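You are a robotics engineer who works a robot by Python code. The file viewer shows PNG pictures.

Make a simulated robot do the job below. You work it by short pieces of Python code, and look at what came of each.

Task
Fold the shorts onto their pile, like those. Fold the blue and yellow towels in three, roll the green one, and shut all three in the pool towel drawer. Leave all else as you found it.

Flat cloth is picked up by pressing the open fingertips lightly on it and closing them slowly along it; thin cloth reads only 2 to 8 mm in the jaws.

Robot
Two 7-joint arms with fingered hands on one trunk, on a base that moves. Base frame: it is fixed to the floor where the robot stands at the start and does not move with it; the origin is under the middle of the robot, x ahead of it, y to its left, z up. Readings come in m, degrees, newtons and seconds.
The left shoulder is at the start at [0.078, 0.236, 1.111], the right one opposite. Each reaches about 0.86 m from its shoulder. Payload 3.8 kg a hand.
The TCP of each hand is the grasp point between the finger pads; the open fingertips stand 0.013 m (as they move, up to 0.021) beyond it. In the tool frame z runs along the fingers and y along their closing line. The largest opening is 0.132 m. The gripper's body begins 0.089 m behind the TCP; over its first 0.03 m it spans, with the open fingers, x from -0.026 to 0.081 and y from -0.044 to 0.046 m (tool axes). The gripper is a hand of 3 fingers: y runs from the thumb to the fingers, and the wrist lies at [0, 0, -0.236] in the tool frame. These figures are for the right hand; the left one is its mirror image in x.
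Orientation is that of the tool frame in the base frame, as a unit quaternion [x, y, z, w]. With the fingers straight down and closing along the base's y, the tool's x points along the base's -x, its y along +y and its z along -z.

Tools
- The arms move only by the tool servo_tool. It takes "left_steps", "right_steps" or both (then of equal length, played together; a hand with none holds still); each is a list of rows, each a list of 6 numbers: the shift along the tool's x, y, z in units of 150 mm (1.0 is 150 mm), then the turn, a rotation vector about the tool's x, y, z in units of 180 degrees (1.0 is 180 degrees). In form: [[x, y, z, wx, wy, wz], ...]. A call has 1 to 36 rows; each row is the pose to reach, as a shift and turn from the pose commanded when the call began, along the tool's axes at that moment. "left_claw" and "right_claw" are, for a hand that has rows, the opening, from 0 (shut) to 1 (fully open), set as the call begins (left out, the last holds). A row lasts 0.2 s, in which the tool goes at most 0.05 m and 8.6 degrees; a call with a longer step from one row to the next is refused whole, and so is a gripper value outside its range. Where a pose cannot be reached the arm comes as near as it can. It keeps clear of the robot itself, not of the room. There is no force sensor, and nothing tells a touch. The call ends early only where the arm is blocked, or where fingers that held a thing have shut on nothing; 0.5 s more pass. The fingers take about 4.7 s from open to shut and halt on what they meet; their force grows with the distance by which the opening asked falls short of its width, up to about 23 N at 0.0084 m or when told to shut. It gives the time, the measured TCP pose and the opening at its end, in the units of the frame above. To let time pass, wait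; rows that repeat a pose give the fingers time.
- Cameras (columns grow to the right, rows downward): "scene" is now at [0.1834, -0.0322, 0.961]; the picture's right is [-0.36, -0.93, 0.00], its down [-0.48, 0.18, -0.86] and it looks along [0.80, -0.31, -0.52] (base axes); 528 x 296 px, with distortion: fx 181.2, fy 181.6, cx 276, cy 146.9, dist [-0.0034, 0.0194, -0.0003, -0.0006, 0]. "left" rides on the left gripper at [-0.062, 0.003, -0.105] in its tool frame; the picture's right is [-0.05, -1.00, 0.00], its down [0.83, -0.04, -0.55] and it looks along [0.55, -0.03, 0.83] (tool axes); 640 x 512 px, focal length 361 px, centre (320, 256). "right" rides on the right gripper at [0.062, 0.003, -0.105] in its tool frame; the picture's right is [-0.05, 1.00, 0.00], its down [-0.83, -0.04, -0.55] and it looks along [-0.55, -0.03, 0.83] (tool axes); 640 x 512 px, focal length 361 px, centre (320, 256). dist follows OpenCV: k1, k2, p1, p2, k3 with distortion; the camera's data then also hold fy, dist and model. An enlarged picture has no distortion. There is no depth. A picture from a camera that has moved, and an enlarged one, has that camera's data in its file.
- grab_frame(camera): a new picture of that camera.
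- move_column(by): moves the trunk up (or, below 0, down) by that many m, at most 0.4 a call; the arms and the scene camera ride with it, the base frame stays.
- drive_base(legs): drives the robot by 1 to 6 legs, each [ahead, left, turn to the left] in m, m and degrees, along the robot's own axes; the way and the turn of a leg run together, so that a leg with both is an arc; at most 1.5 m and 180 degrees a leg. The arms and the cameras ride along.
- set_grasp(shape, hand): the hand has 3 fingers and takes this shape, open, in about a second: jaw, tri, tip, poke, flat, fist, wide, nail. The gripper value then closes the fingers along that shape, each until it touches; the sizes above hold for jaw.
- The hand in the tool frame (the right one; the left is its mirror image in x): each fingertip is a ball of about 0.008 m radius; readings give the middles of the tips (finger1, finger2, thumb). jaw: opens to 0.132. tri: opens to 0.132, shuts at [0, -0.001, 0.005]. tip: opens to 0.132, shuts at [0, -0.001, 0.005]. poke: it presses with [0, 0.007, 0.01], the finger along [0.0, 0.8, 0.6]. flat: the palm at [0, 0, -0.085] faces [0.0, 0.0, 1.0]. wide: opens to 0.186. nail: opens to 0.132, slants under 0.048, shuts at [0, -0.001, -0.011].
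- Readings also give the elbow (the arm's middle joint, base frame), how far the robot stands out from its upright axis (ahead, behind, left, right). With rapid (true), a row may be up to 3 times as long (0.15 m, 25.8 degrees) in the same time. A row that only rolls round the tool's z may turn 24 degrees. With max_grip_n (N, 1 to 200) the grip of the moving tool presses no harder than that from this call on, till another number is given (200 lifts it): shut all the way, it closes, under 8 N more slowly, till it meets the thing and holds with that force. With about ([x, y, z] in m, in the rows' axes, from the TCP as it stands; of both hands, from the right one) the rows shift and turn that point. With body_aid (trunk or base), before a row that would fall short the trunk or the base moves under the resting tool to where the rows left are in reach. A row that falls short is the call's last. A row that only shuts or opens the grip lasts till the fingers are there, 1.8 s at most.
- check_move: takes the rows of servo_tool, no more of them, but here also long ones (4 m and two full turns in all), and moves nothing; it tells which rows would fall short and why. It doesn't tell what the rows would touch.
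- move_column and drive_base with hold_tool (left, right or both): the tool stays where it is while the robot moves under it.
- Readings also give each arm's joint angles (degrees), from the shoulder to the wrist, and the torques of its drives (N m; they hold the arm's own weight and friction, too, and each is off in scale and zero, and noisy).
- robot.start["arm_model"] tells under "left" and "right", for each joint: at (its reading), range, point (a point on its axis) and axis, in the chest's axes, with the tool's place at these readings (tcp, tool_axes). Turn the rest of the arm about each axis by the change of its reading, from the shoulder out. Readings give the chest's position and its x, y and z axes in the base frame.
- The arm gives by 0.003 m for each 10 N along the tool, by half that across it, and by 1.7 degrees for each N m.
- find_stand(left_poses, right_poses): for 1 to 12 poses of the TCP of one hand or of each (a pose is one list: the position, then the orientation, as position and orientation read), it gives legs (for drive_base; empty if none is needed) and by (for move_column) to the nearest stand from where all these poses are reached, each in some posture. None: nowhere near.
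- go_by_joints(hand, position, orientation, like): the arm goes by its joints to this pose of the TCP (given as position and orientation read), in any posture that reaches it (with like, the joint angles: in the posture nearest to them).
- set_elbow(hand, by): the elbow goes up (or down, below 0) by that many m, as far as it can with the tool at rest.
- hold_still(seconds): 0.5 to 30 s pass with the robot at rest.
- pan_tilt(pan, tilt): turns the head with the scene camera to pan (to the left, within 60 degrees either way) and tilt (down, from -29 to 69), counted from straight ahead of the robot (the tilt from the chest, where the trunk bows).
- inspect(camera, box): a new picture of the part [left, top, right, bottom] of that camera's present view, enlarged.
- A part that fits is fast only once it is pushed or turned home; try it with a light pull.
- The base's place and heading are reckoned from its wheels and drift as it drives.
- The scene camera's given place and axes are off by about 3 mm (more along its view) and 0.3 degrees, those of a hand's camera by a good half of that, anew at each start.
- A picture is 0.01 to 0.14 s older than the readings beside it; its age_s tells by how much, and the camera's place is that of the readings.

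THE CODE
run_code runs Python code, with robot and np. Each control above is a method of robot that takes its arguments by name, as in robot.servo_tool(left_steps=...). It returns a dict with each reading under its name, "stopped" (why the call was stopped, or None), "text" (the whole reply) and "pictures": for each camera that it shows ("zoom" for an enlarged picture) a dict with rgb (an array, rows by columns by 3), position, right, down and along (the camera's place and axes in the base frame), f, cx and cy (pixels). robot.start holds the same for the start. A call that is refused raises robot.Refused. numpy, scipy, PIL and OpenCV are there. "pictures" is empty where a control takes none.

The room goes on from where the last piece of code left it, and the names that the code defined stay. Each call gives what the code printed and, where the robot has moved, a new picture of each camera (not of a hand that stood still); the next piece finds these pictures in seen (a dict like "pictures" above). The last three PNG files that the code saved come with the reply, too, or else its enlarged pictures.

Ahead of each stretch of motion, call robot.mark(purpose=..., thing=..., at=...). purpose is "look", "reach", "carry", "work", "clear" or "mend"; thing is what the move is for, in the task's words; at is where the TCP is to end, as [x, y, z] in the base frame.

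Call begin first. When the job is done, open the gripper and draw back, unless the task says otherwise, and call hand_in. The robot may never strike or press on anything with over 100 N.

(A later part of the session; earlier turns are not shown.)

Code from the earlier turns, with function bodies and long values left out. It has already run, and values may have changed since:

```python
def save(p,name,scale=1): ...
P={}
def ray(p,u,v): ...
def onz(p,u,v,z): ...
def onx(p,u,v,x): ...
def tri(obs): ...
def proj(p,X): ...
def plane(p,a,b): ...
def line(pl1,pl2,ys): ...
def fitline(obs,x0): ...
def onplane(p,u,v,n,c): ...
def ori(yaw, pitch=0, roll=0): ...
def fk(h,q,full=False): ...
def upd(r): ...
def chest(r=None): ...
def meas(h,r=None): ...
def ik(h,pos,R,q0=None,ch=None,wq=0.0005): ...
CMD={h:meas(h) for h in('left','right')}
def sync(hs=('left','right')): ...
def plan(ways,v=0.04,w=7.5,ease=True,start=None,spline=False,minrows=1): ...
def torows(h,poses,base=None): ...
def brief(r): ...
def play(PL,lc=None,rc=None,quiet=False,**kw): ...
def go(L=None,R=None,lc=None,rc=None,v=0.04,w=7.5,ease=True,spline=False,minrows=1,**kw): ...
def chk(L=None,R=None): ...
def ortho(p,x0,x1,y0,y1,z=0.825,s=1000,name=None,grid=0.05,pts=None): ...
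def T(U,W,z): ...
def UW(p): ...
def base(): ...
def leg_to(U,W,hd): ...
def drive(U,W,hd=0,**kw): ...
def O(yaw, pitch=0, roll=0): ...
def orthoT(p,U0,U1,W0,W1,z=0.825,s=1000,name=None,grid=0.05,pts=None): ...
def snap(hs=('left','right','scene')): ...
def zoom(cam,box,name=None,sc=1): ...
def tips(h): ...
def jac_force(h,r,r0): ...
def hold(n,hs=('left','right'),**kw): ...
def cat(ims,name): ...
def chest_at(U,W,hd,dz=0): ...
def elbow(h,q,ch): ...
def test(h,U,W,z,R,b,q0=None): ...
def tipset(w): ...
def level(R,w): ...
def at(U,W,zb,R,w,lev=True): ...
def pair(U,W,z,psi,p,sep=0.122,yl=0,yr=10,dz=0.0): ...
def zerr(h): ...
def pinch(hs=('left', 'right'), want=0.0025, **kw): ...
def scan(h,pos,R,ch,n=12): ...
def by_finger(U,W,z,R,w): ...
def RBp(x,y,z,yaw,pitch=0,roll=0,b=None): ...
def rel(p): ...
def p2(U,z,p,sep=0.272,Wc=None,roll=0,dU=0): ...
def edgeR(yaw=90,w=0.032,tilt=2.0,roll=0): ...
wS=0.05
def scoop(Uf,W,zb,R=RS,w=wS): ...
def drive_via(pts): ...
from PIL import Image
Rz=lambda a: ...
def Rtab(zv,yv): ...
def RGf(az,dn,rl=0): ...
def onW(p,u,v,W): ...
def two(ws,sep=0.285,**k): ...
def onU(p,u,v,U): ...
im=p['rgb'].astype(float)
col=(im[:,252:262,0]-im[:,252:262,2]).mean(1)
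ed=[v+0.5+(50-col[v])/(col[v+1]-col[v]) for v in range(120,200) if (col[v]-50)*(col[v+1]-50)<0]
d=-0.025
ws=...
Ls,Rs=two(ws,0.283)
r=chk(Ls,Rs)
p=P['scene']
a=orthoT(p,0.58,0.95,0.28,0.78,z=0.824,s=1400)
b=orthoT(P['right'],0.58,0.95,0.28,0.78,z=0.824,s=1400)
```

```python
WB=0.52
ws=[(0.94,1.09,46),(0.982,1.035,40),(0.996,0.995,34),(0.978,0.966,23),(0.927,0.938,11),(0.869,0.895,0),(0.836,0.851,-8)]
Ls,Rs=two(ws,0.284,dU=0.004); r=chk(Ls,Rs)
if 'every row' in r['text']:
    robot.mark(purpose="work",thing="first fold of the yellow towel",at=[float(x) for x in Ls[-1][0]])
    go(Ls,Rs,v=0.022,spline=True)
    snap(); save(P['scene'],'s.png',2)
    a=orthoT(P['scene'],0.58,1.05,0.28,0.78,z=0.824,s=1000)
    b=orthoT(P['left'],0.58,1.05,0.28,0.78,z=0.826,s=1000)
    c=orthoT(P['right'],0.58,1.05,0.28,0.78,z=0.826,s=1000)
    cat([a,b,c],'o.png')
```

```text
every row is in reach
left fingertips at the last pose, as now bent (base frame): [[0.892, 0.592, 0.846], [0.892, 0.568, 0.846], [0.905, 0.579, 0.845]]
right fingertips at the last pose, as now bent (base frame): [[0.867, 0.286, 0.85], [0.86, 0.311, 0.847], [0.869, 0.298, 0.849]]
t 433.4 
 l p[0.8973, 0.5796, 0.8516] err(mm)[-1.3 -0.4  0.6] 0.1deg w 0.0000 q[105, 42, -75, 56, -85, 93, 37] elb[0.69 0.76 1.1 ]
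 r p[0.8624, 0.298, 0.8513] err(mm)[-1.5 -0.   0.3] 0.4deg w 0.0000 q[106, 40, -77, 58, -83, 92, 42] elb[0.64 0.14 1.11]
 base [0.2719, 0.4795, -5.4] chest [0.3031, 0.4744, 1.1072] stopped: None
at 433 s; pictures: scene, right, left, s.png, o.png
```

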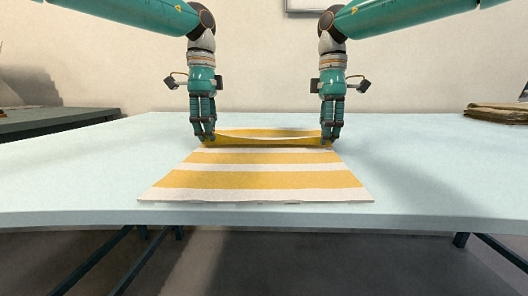

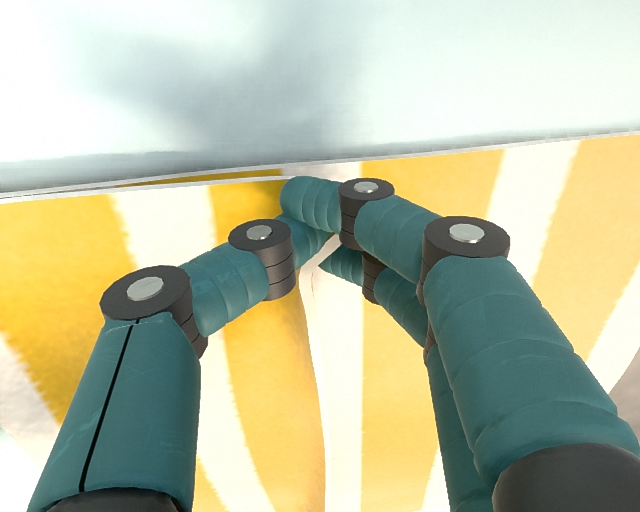

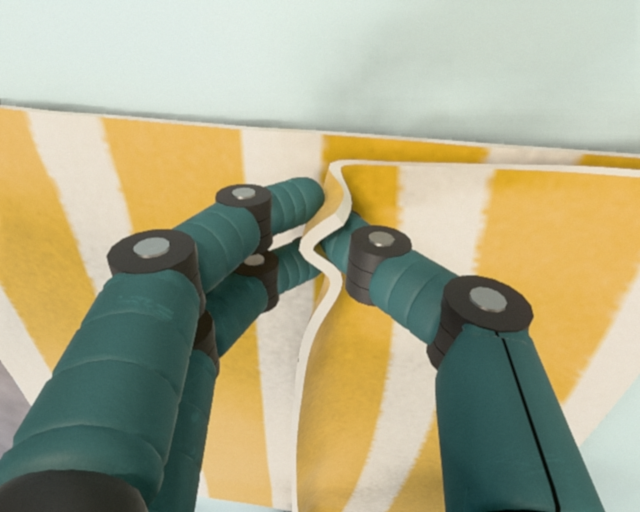

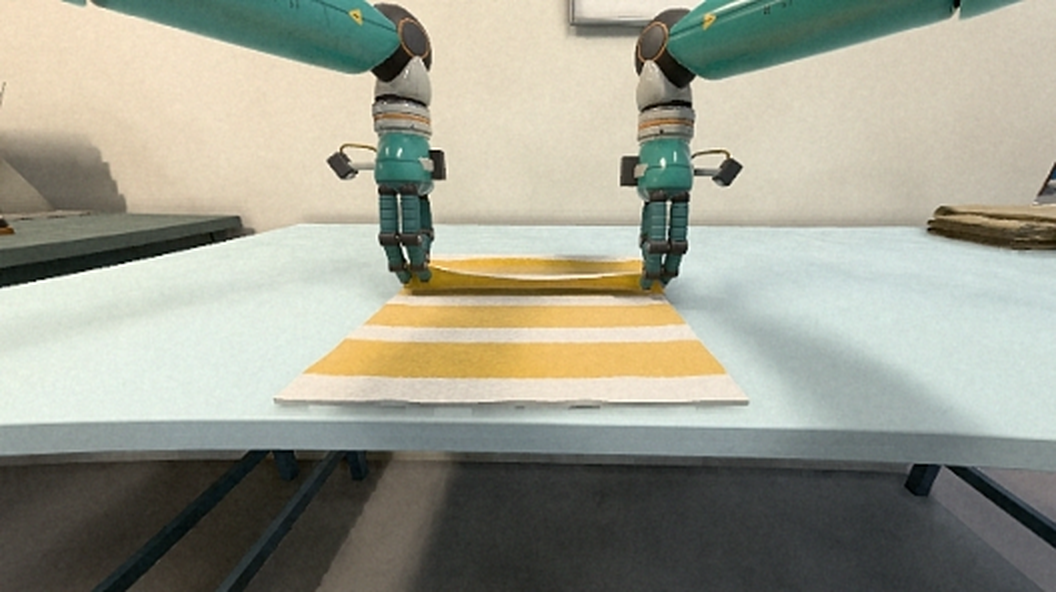

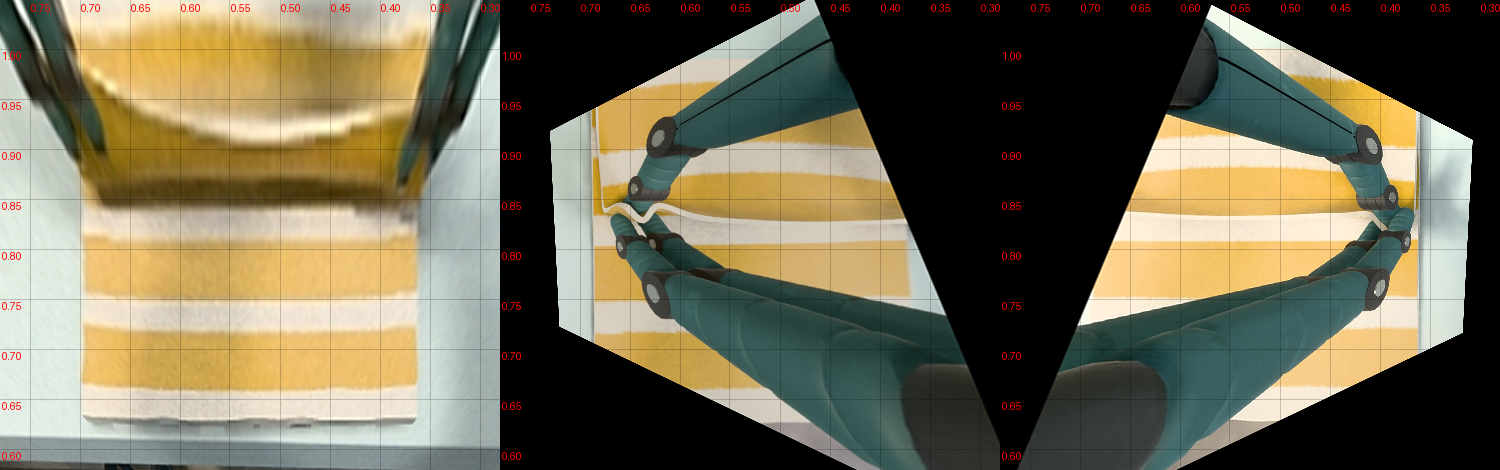

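```python
robot.mark(purpose="clear",thing="yellow towel hem",at=[float(x) for x in T(0.814,0.66,0.853)])
Ls,Rs=two([(0.815,0.853,-6)],0.284,dU=0.004)
go(Ls,Rs,lc=0.26,rc=0.26,v=0.005,minrows=5,ease=False,quiet=True)
wE=0.032; RE=edgeR(90,wE)
hl=at(0.646,0.672,0.86,RE,wE,False); hr=at(0.643,0.390,0.86,RE,wE,False)
robot.mark(purpose="reach",thing="near corners of the yellow towel",at=[float(x) for x in hl[0]])
Ls,Rs=two([(0.795,0.89,-4),(0.72,0.905,0)],0.284)
go(Ls+[hl],Rs+[hr],lc=wE/0.132,rc=wE/0.132,v=0.035,spline=True)
snap(); save(P['scene'],'s.png',2)
b=orthoT(P['left'],0.58,0.78,0.60,0.76,z=0.824,s=3000,grid=0.02,pts=list(tips('left')))
c=orthoT(P['right'],0.58,0.78,0.30,0.46,z=0.826,s=3000,grid=0.02,pts=list(tips('right')))
cat([b,c],'o.png')
```

```text
t 437.1 
 l p[0.7047, 0.6074, 0.8734] err(mm)[-1.7 -0.8 -0. ] 0.1deg w 0.0325 q[100, 70, -73, 124, -89, 84, 76] elb[0.63 0.9  1.14]
 r p[0.6753, 0.3277, 0.8735] err(mm)[-1.5 -0.1  0.1] 0.3deg w 0.0313 q[106, 60, -77, 121, -88, 84, 84] elb[0.59 0.04 1.14]
 base [0.2719, 0.4795, -5.4] chest [0.3029, 0.4745, 1.1077] stopped: None
at 437 s; pictures: scene, right, left, s.png, o.png
```

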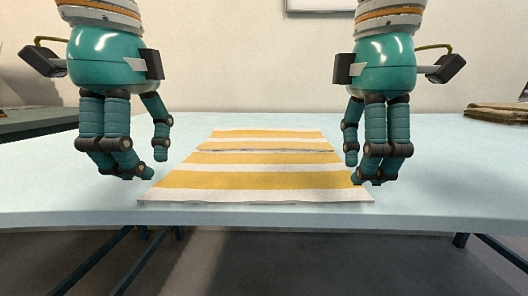

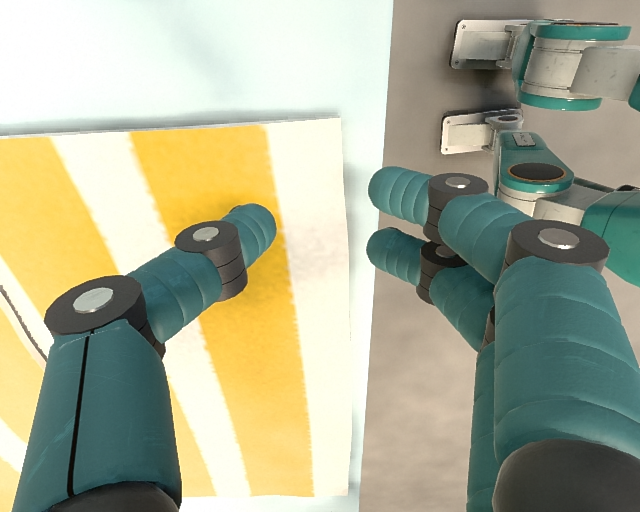

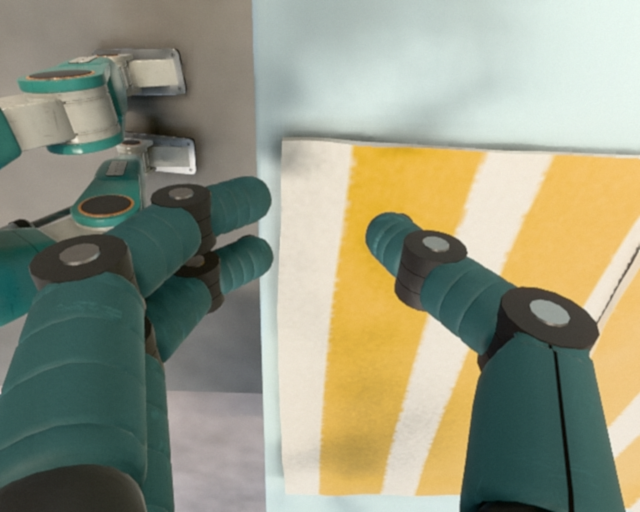

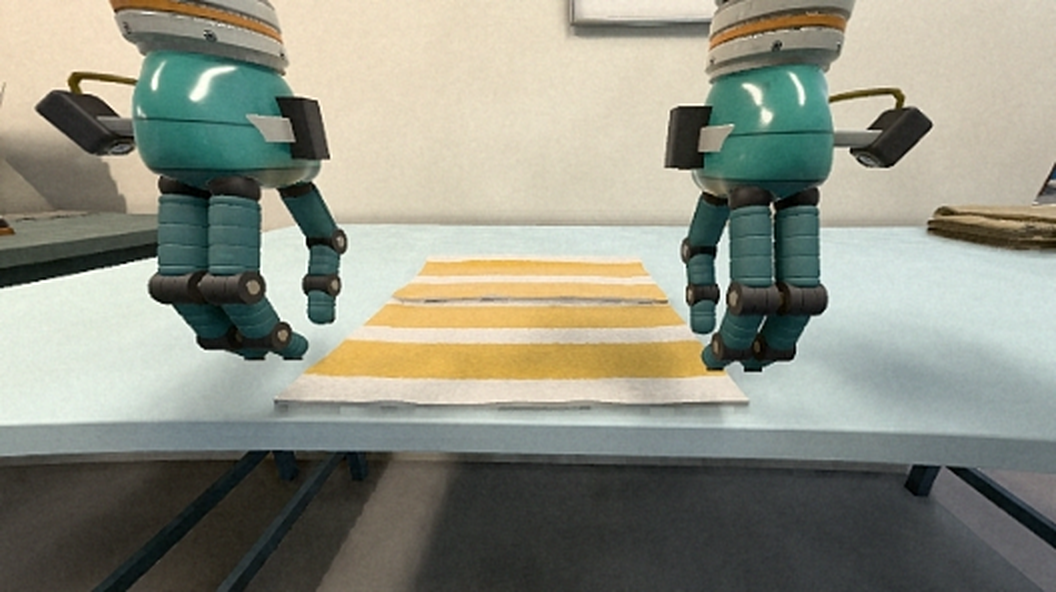

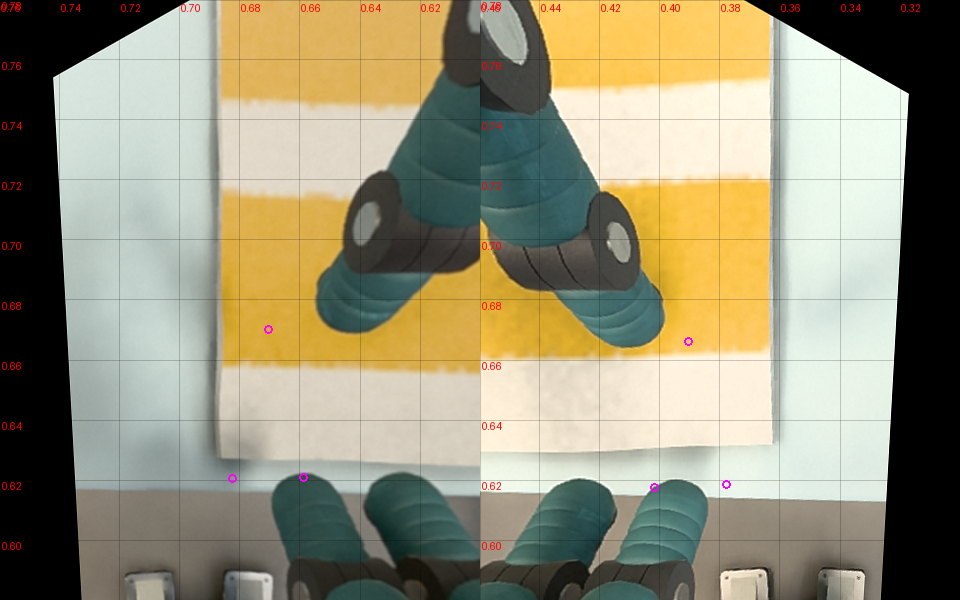

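```python
gl=at(0.645,0.663,0.816,RE,wE,False); gr=at(0.646,0.387,0.819,RE,wE,False)
robot.mark(purpose="reach",thing="near corners of the yellow towel",at=[float(x) for x in gl[0]])
go(gl,gr,v=0.025,quiet=True); print(zerr('left'),zerr('right'))
pinch()
snap(); 
cat([Image.fromarray(zoom(h,[200,100,440,340])['rgb']) for h in('left','right')],'z.png')
```

```text
0.002850166516219055 0.0032501665162190108
t 440.7 
 l p[0.704, 0.5974, 0.8329] err(mm)[-0.5 -2.   3.5] 0.5deg w 0.0009 q[97, 67, -77, 123, -95, 81, 78] elb[0.64 0.89 1.12]
 r p[0.6789, 0.3255, 0.8357] err(mm)[-0.7  1.   3.3] 0.3deg w 0.0035 q[102, 59, -79, 120, -94, 81, 84] elb[0.59 0.04 1.12]
 base [0.2719, 0.4795, -5.4] chest [0.3027, 0.4747, 1.1076] stopped: None
at 441 s; pictures: scene, right, left, z.png
```

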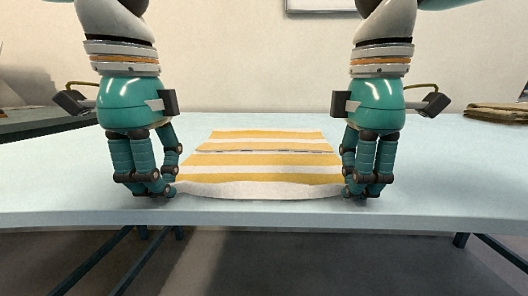

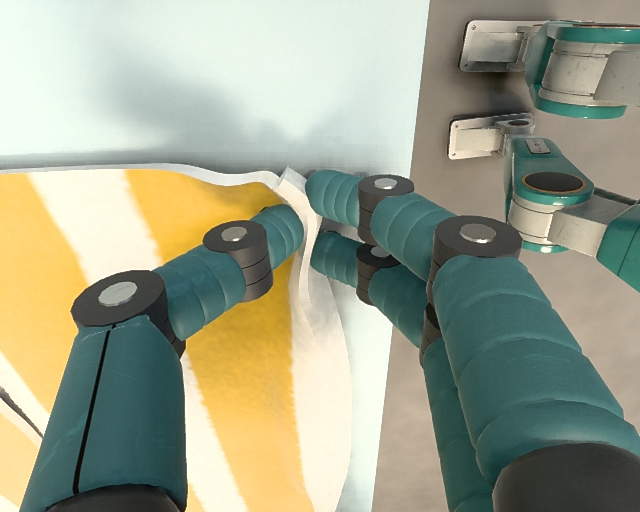

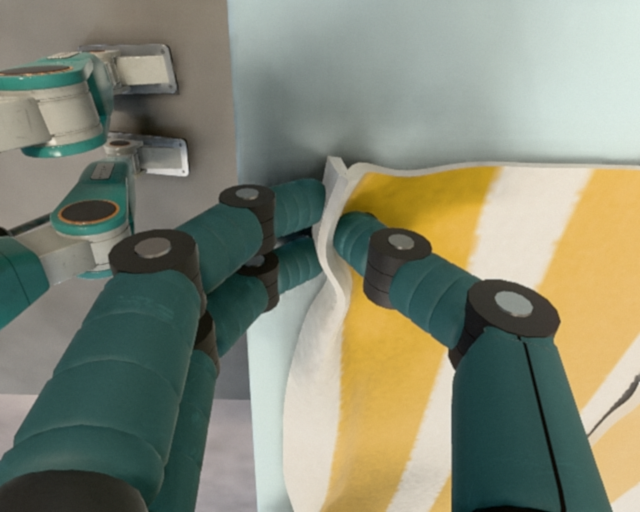

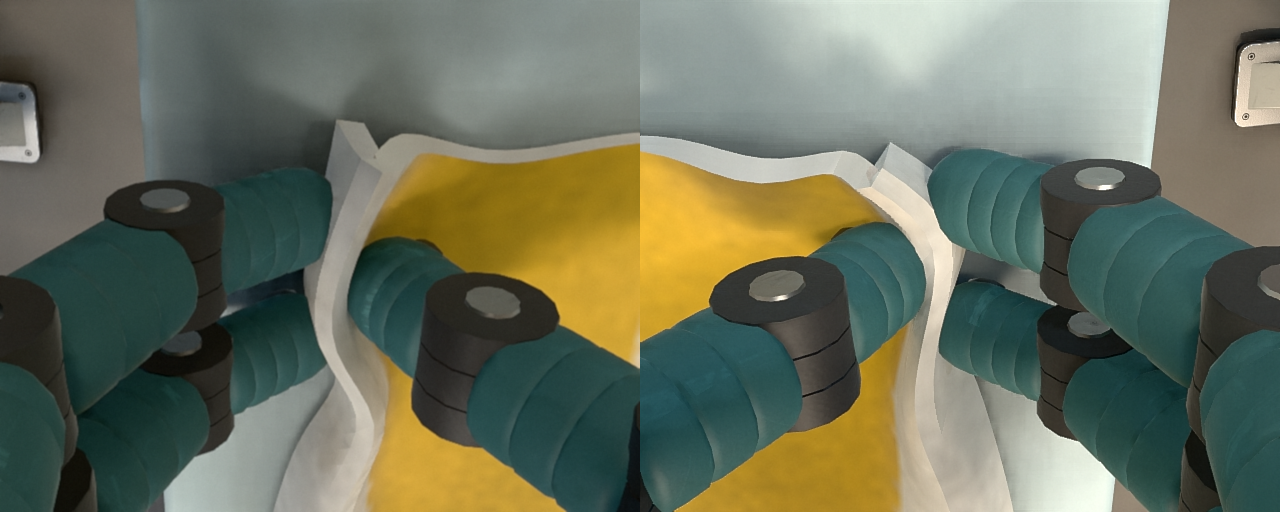

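```python
for b in (0.226,0.34,0.38,0.42):
  for pp in (10,0,-10,-20,-30,-40):
    Lp,Rp=p2(0.945,0.855,pp,0.276,Wc=0.525); ch=chest_at(b,0.505,0)
    print(b,pp,ik('left',*Lp,[105,42,-75,56,-85,93,37],ch),ik('right',*Rp,[105,42,-75,56,-85,93,37],ch)[1])
a=orthoT(P['scene'],0.58,1.15,0.28,0.78,z=0.828,s=1000)
b=orthoT(P['left'],0.58,1.15,0.28,0.78,z=0.828,s=1000)
c=orthoT(P['right'],0.58,1.15,0.28,0.78,z=0.828,s=1000)
cat([a,b,c],'o.png')
```

```text
0.226 10 (array([108.,  34., -77.,  38., -93.,  78.,  28.]), 0.0) 0.0
0.226 0 (array([112.,  22., -88.,  11., -77.,  83.,  12.]), 0.0147) 0.0186
0.226 -10 (array([112.,  22., -89.,  11., -75.,  87.,  12.]), 0.0412) 0.0448
0.226 -20 (array([112.,  23., -88.,  11., -73.,  91.,  12.]), 0.0677) 0.0711
0.226 -30 (array([112.,  23., -88.,  11., -73.,  95.,  12.]), 0.0941) 0.0973
0.226 -40 (array([111.,  23., -88.,  11., -71.,  99.,  12.]), 0.1204) 0.1235
0.34 10 (array([101.,  54., -73.,  86., -98.,  81.,  55.]), 0.0) 0.0
0.34 0 (array([103.,  49., -74.,  73., -90.,  87.,  47.]), 0.0) 0.0
0.34 -10 (array([105.,  42., -75.,  57., -84.,  95.,  37.]), 0.0) 0.0
0.34 -20 (array([107.,  30., -75.,  31., -82., 105.,  24.]), 0.0) 0.0
0.34 -30 (array([110.,  22., -90.,  11., -69., 110.,  13.]), 0.0195) 0.0235
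0.34 -40 (array([110.,  22., -94.,  11., -63., 113.,  13.]), 0.045) 0.0487
0.38 10 (array([  99.,   59.,  -72.,   98., -100.,   82.,   62.]), 0.0) 0.0
0.38 0 (array([102.,  54., -74.,  86., -90.,  87.,  54.]), 0.0) 0.0
0.38 -10 (array([103.,  49., -74.,  73., -83.,  93.,  46.]), 0.0) 0.0
0.38 -20 (array([104.,  42., -74.,  57., -78., 102.,  38.]), 0.0) 0.0
0.38 -30 (array([105.,  30., -74.,  32., -78., 112.,  26.]), 0.0) 0.0
0.38 -40 (array([ 113.,   19., -145.,   13.,  -13.,  113.,   10.]), 0.0178) 0.0218
0.42 10 (array([  98.,   62.,  -71.,  108., -101.,   83.,   68.]), 0.0) 0.0
0.42 0 (array([100.,  59., -73.,  97., -90.,  86.,  61.]), 0.0) 0.0
0.42 -10 (array([102.,  54., -74.,  86., -82.,  92.,  54.]), 0.0) 0.0
0.42 -20 (array([102.,  49., -74.,  73., -76.,  99.,  47.]), 0.0) 0.0
0.42 -30 (array([102.,  41., -74.,  57., -73., 108.,  40.]), 0.0) 0.0
0.42 -40 (array([109.,  32., -95.,  36., -56., 113.,  27.]), 0.0) 0.0
at 441 s; pictures: o.png
```

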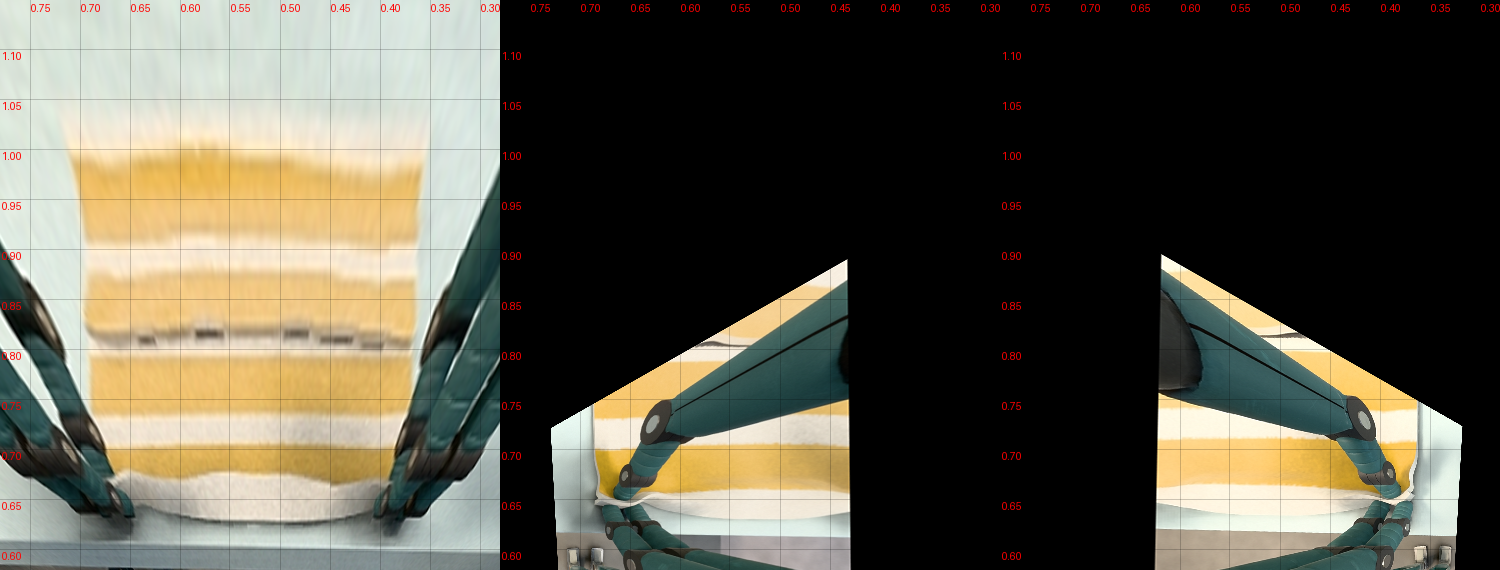

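```python
WB=0.525; sp=0.276
robot.mark(purpose="work",thing="second fold of the yellow towel",at=[float(x) for x in T(0.945,0.663,0.857)])
Ls,Rs=two([(0.655,0.868,0),(0.70,0.94,0)],sp)
go(Ls,Rs,v=0.025,spline=True,quiet=True)
drive(0.402,0.503,0)
print(UW(CMD['left'][0]),UW(CMD['right'][0]))
Ls,Rs=two([(0.92,0.90,-17),(0.943,0.857,-28)],sp); r=chk(Ls,Rs)
snap(); save(P['scene'],'s0.png',2)
if 'every row' in r['text']:
    go(Ls,Rs,v=0.02,w=5,spline=True)
    snap(); save(P['scene'],'s.png',2)
    b=orthoT(P['left'],0.72,1.08,0.28,0.78,z=0.832,s=1400)
    c=orthoT(P['right'],0.72,1.08,0.28,0.78,z=0.832,s=1400)
    cat([b,c],'o.png')
```

```text
leg [0.176 0.    0.   ] took 1.9 now UW [0.4067 0.5014] hd 0.1 None chest [0.481, 0.4584, 1.1073]
[0.8772 0.6616 0.9401] [0.8769 0.3867 0.9404]
every row is in reach
left fingertips at the last pose, as now bent (base frame): [[0.995, 0.584, 0.855], [0.993, 0.56, 0.854], [1.01, 0.57, 0.848]]
right fingertips at the last pose, as now bent (base frame): [[0.968, 0.285, 0.853], [0.972, 0.309, 0.855], [0.986, 0.295, 0.848]]
t 446.9 
 l p[1.001, 0.5714, 0.8577] err(mm)[-0.2  0.1  0.7] 0.6deg w 0.0003 q[103, 41, -76, 55, -73, 107, 38] elb[0.87 0.73 1.1 ]
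 r p[0.9749, 0.2965, 0.8572] err(mm)[-0.3 -0.   0.2] 0.2deg w 0.0032 q[106, 35, -78, 50, -71, 106, 40] elb[0.82 0.15 1.1 ]
 base [0.4525, 0.4608, -5.3] chest [0.4805, 0.4585, 1.1074] stopped: None
at 447 s; pictures: scene, right, left, s0.png, s.png, o.png
```

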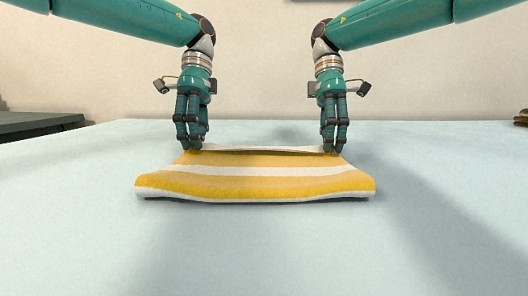

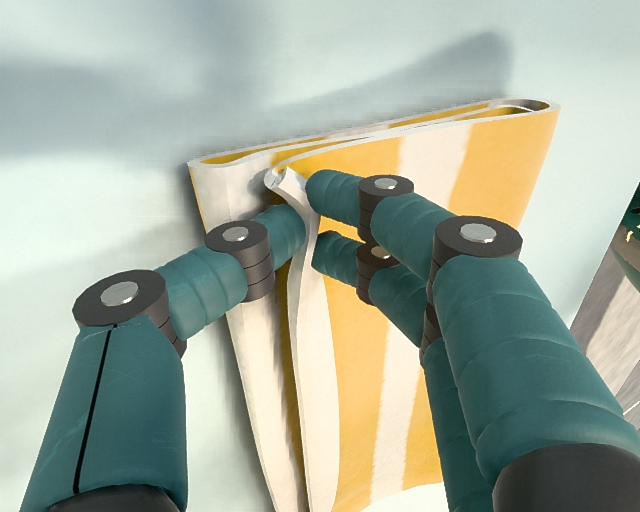

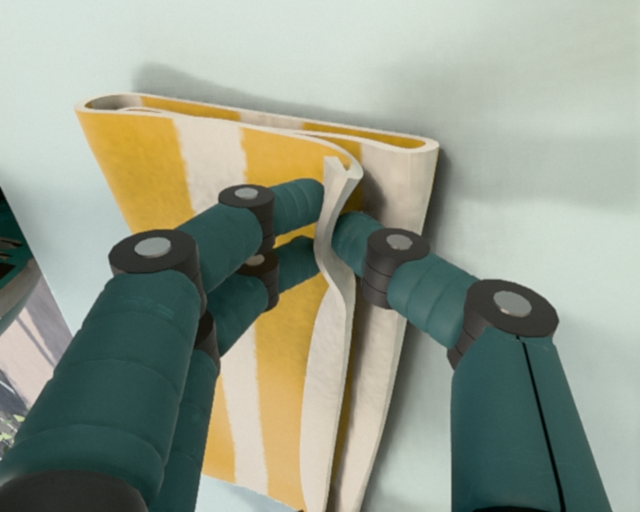

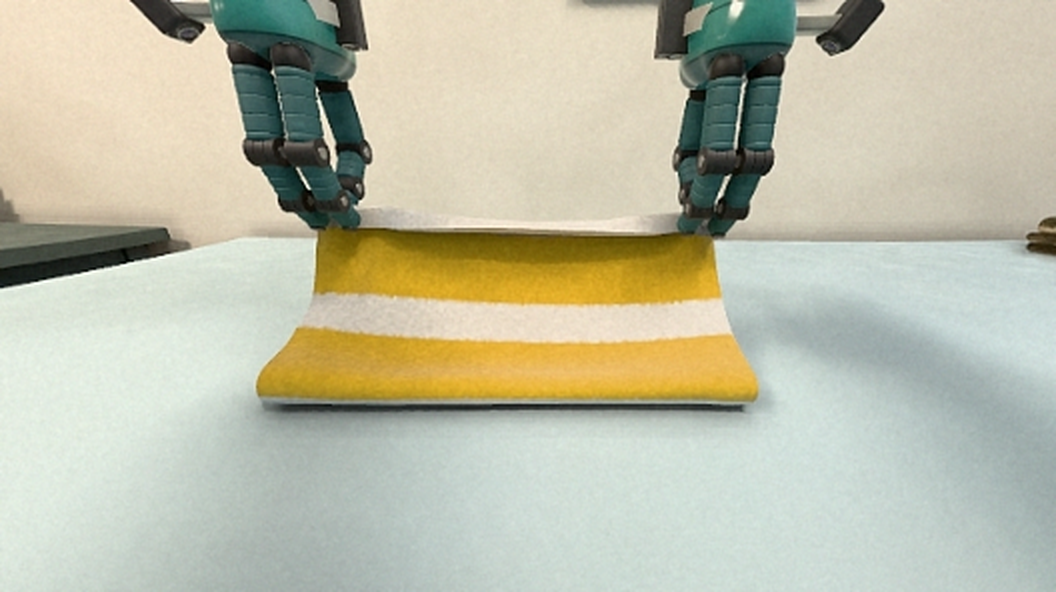

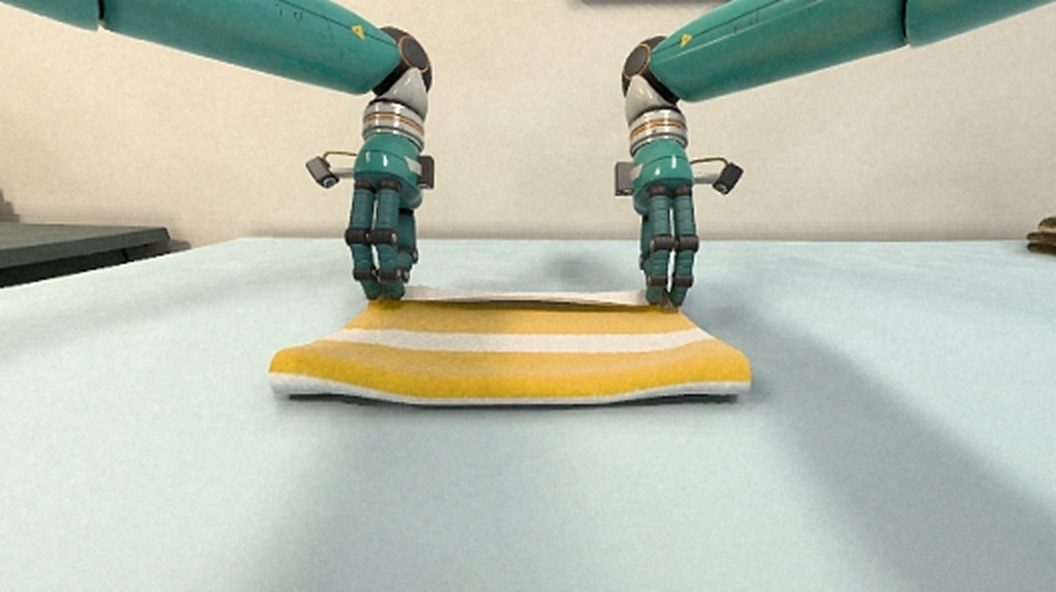

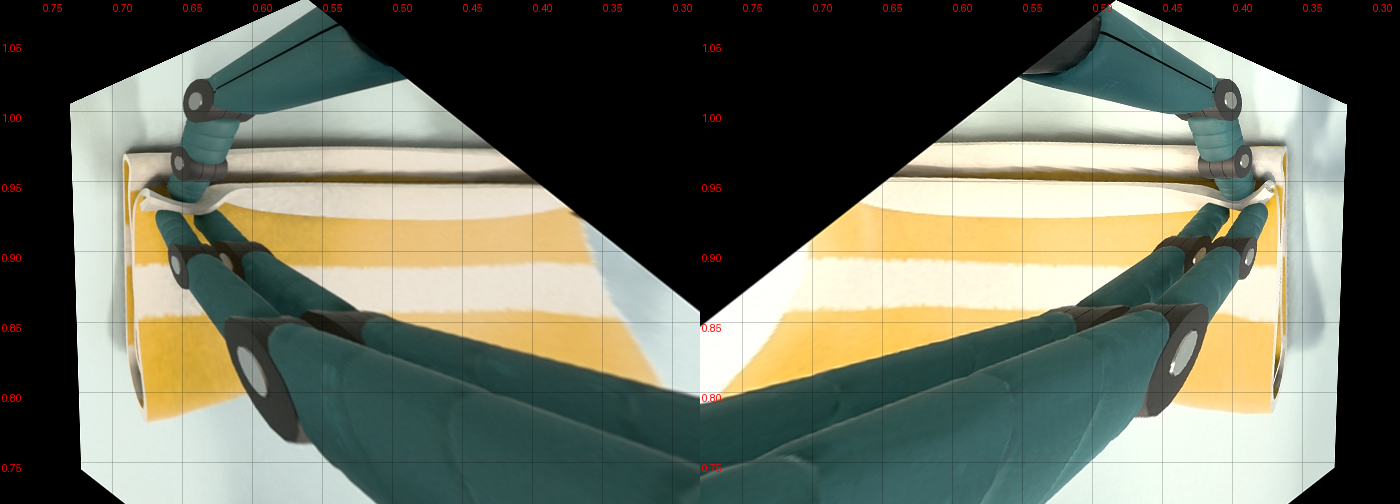

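```python
robot.mark(purpose="work",thing="smooth the hem of the yellow towel",at=[float(x) for x in T(1.005,0.663,0.857)])
Ls,Rs=two([(0.944,0.858,-26),(0.962,0.855,-10),(0.992,0.853,4),(1.012,0.858,8),(1.01,0.90,8)],sp)
Rs=[(p+[0,0,0.003],R) for p,R in Rs]
go(Ls[:1],Rs[:1],lc=0.2,rc=0.2,minrows=2,ease=False,quiet=True)
go(Ls[1:],Rs[1:],lc=0.2,rc=0.2,v=0.012,w=5,spline=True)
snap(); save(P['scene'],'s.png',2)
b=orthoT(P['left'],0.72,1.08,0.28,0.78,z=0.832,s=1400)
c=orthoT(P['right'],0.72,1.08,0.28,0.78,z=0.832,s=1400)
cat([b,c],'o.png')
```

```text
t 450.8 
 l p[1.0678, 0.5645, 0.9007] err(mm)[-0.1 -0.5  0.7] 0.3deg w 0.0273 q[106, 55, -73, 84, -93, 84, 52] elb[0.85 0.8  1.13]
 r p[1.0418, 0.2898, 0.904] err(mm)[-0.1 -0.4  1. ] 0.1deg w 0.0275 q[110, 49, -77, 81, -91, 84, 56] elb[0.8  0.08 1.14]
 base [0.4525, 0.4608, -5.3] chest [0.4806, 0.4584, 1.1073] stopped: None
at 451 s; pictures: scene, right, left, s.png, o.png
```

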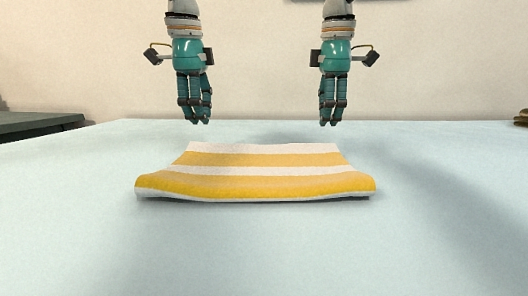

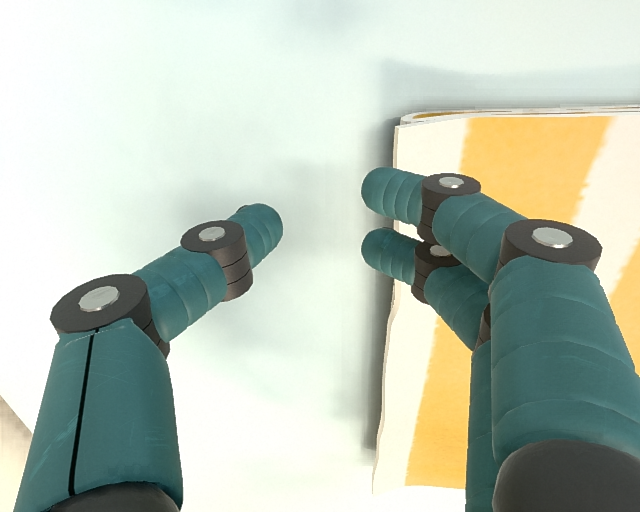

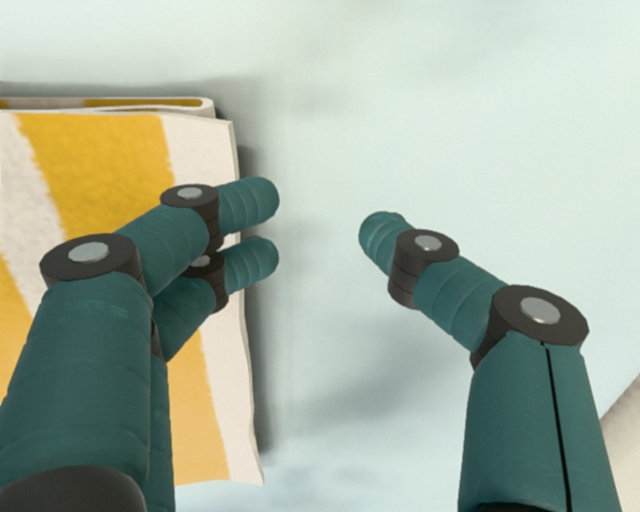

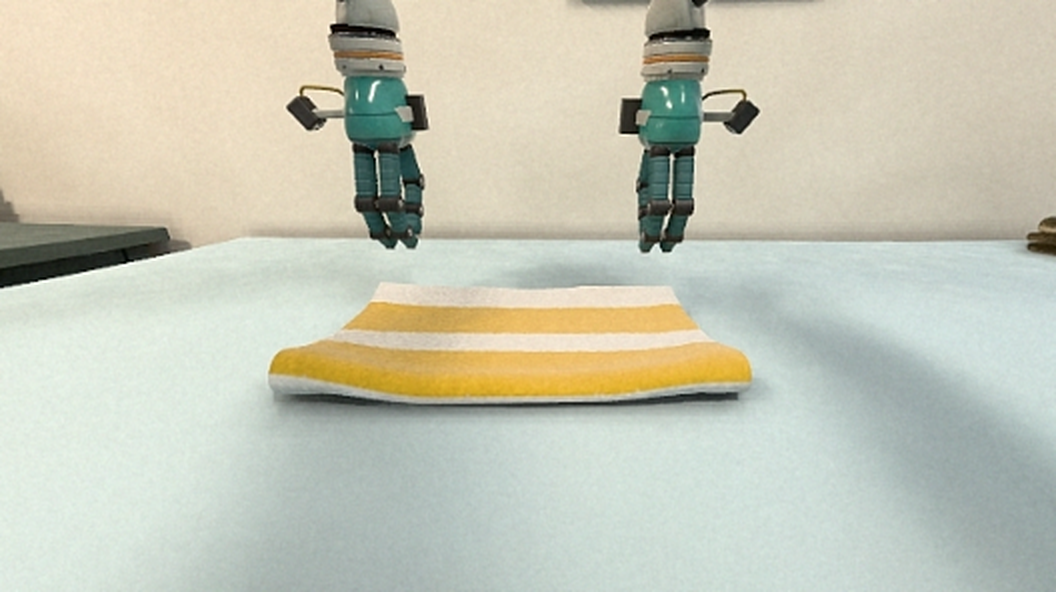

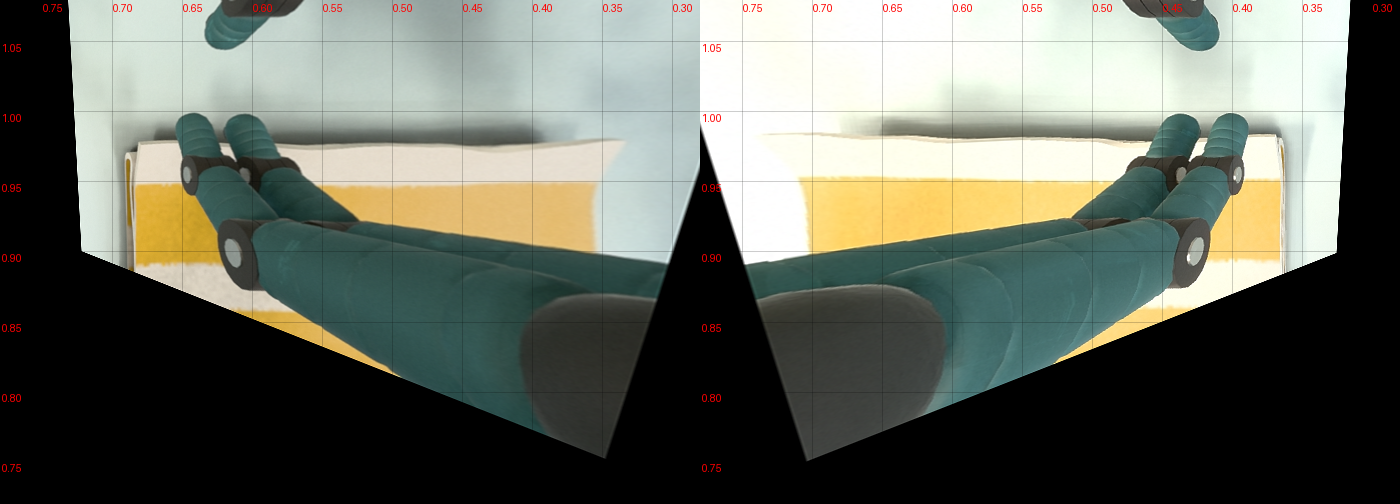

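```python
WB=0.526
hl=scoop(0.772,WB+0.11,0.875); hr=scoop(0.772,WB-0.11,0.875)
robot.mark(purpose="reach",thing="folded yellow towel",at=[float(x) for x in scoop(0.772,WB+0.11,0.8165)[0]])
Ls,Rs=two([(0.91,0.925,9)],0.25)
r=chk(Ls+[hl],Rs+[hr])
go(Ls+[hl],Rs+[hr],lc=wS/0.132,rc=wS/0.132,spline=True)
snap()
b=orthoT(P['left'],0.70,0.96,0.52,0.74,z=0.832,s=2400,grid=0.02,pts=list(tips('left')))
c=orthoT(P['right'],0.70,0.96,0.31,0.53,z=0.834,s=2400,grid=0.02,pts=list(tips('right')))
cat([b,c],'o.png')
```

```text
every row is in reach
left fingertips at the last pose, as now bent (base frame): [[0.841, 0.571, 0.885], [0.838, 0.548, 0.885], [0.883, 0.555, 0.894]]
right fingertips at the last pose, as now bent (base frame): [[0.818, 0.329, 0.886], [0.819, 0.353, 0.885], [0.862, 0.336, 0.894]]
t 452.6 
 l p[0.8592, 0.558, 0.8934] err(mm)[-0.7  0.4 -0.5] 0.3deg w 0.0499 q[104, 67, -73, 134, -96, 86, 92] elb[0.82 0.86 1.15]
 r p[0.8394, 0.3391, 0.8944] err(mm)[0.2 0.6 0.5] 0.2deg w 0.0496 q[111, 57, -78, 130, -96, 84, 98] elb[0.77 0.05 1.16]
 base [0.4525, 0.4608, -5.3] chest [0.4802, 0.4583, 1.1081] stopped: None
at 453 s; pictures: scene, right, left, o.png
```

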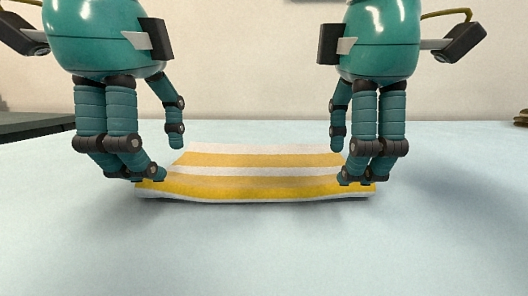

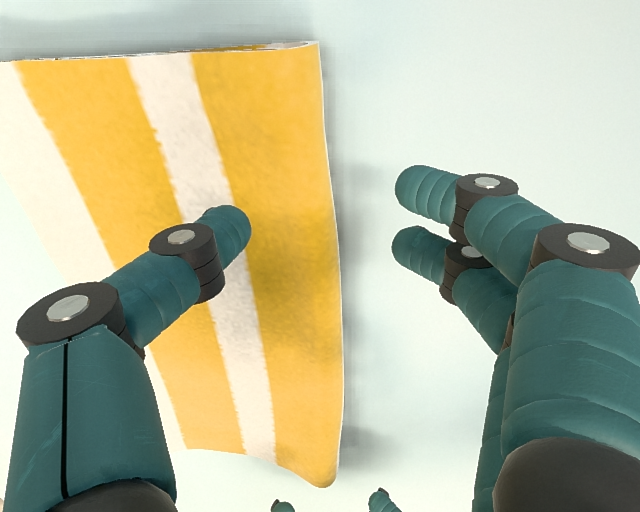

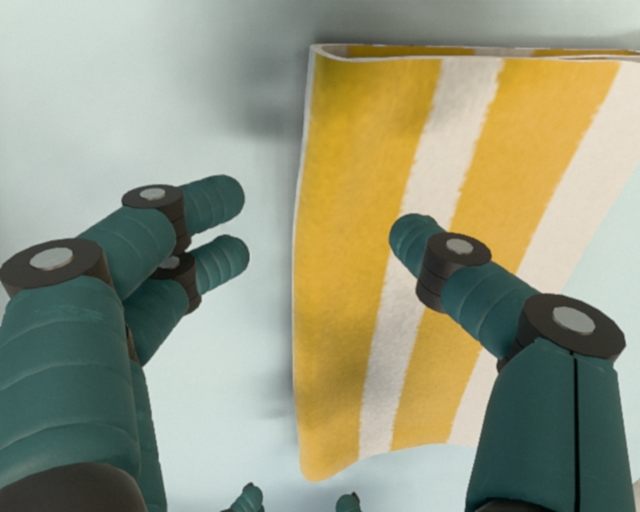

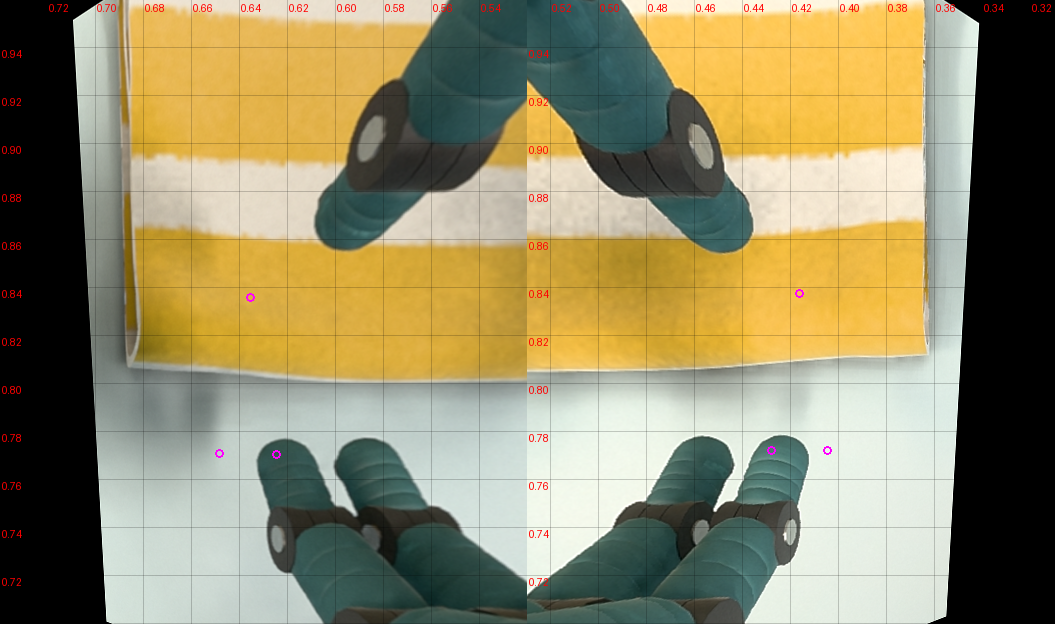

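```python
gl=scoop(0.791,WB+0.11,0.8165); gr=scoop(0.796,WB-0.11,0.8195)
robot.mark(purpose="reach",thing="folded yellow towel",at=[float(x) for x in gl[0]])
go([scoop(0.788,WB+0.11,0.845),gl],[scoop(0.793,WB-0.11,0.848),gr],v=0.025,spline=True,quiet=True); print(zerr('left'),zerr('right'))
r=hold(1,lc=0,rc=0); 
snap(); 
cat([Image.fromarray(P[h]['rgb']) for h in('left','right')],'z.png')
```

```text
0.0014486098213278842 0.001848609821327618
t 457.3 
 l p[0.879, 0.5549, 0.8379] err(mm)[ 0.2 -0.9  2.5] 0.6deg w 0.0055 q[99, 64, -78, 130, -105, 81, 90] elb[0.83 0.86 1.12]
 r p[0.8629, 0.3374, 0.8396] err(mm)[-0.2  1.1  1.2] 0.4deg w 0.0058 q[105, 55, -82, 124, -104, 81, 94] elb[0.78 0.05 1.12]
 base [0.4525, 0.4608, -5.3] chest [0.4802, 0.4583, 1.1072] stopped: None
at 457 s; pictures: scene, right, left, z.png
```

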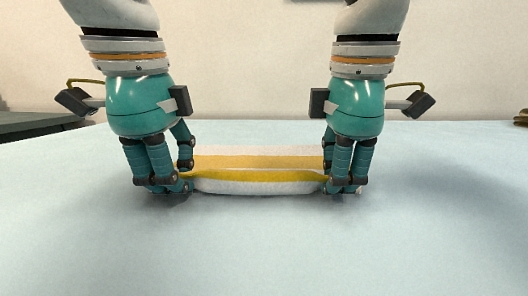

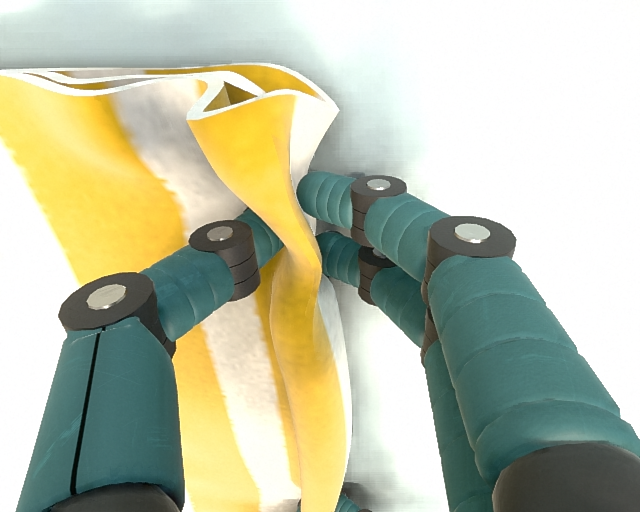

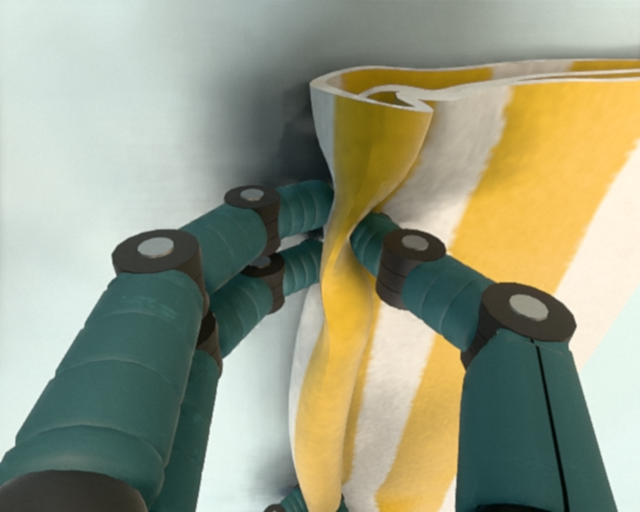

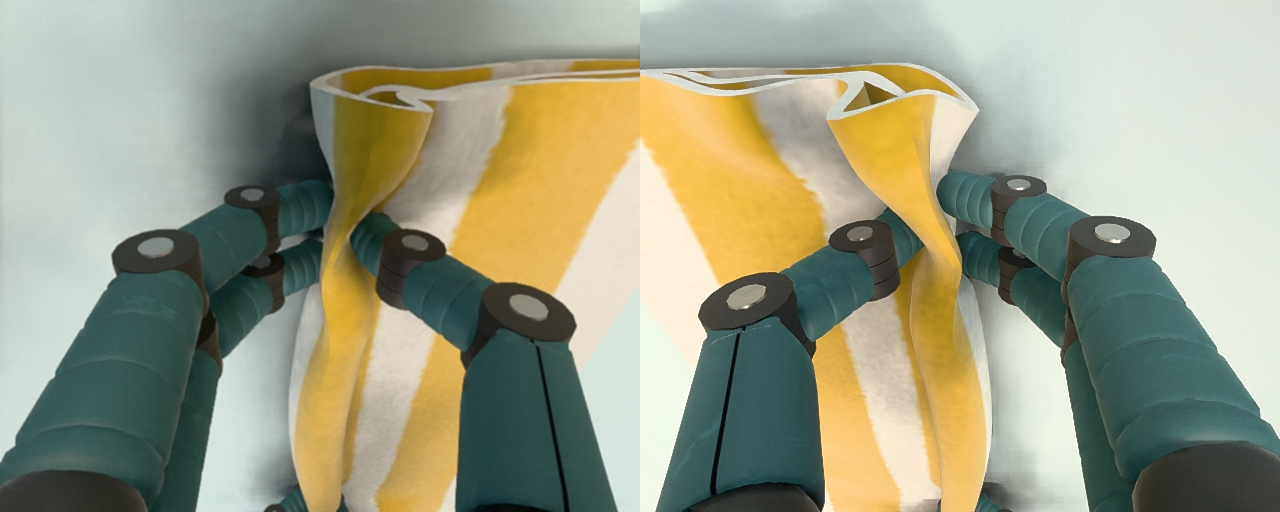

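```python
Ls,Rs=two([(0.835,0.90,13),(0.87,0.98,18),(0.88,1.04,22)],0.222)
robot.mark(purpose="carry",thing="folded yellow towel",at=[float(x) for x in Ls[-1][0]])
go(Ls,Rs,v=0.025,spline=True)
snap(); save(P['scene'],'s.png',2)
```

```text
t 459.8 
 l p[0.9357, 0.5513, 1.041] err(mm)[-0.3 -0.1  1. ] 0.3deg w 0.0055 q[120, 69, -66, 122, -88, 93, 80] elb[0.81 0.85 1.22]
 r p[0.9146, 0.331, 1.0411] err(mm)[-0.5  0.7  1.1] 0.2deg w 0.0061 q[125, 61, -70, 118, -89, 92, 86] elb[0.76 0.05 1.23]
 base [0.4525, 0.4608, -5.3] chest [0.4816, 0.4582, 1.1048] stopped: None
at 460 s; pictures: scene, right, left, s.png
```

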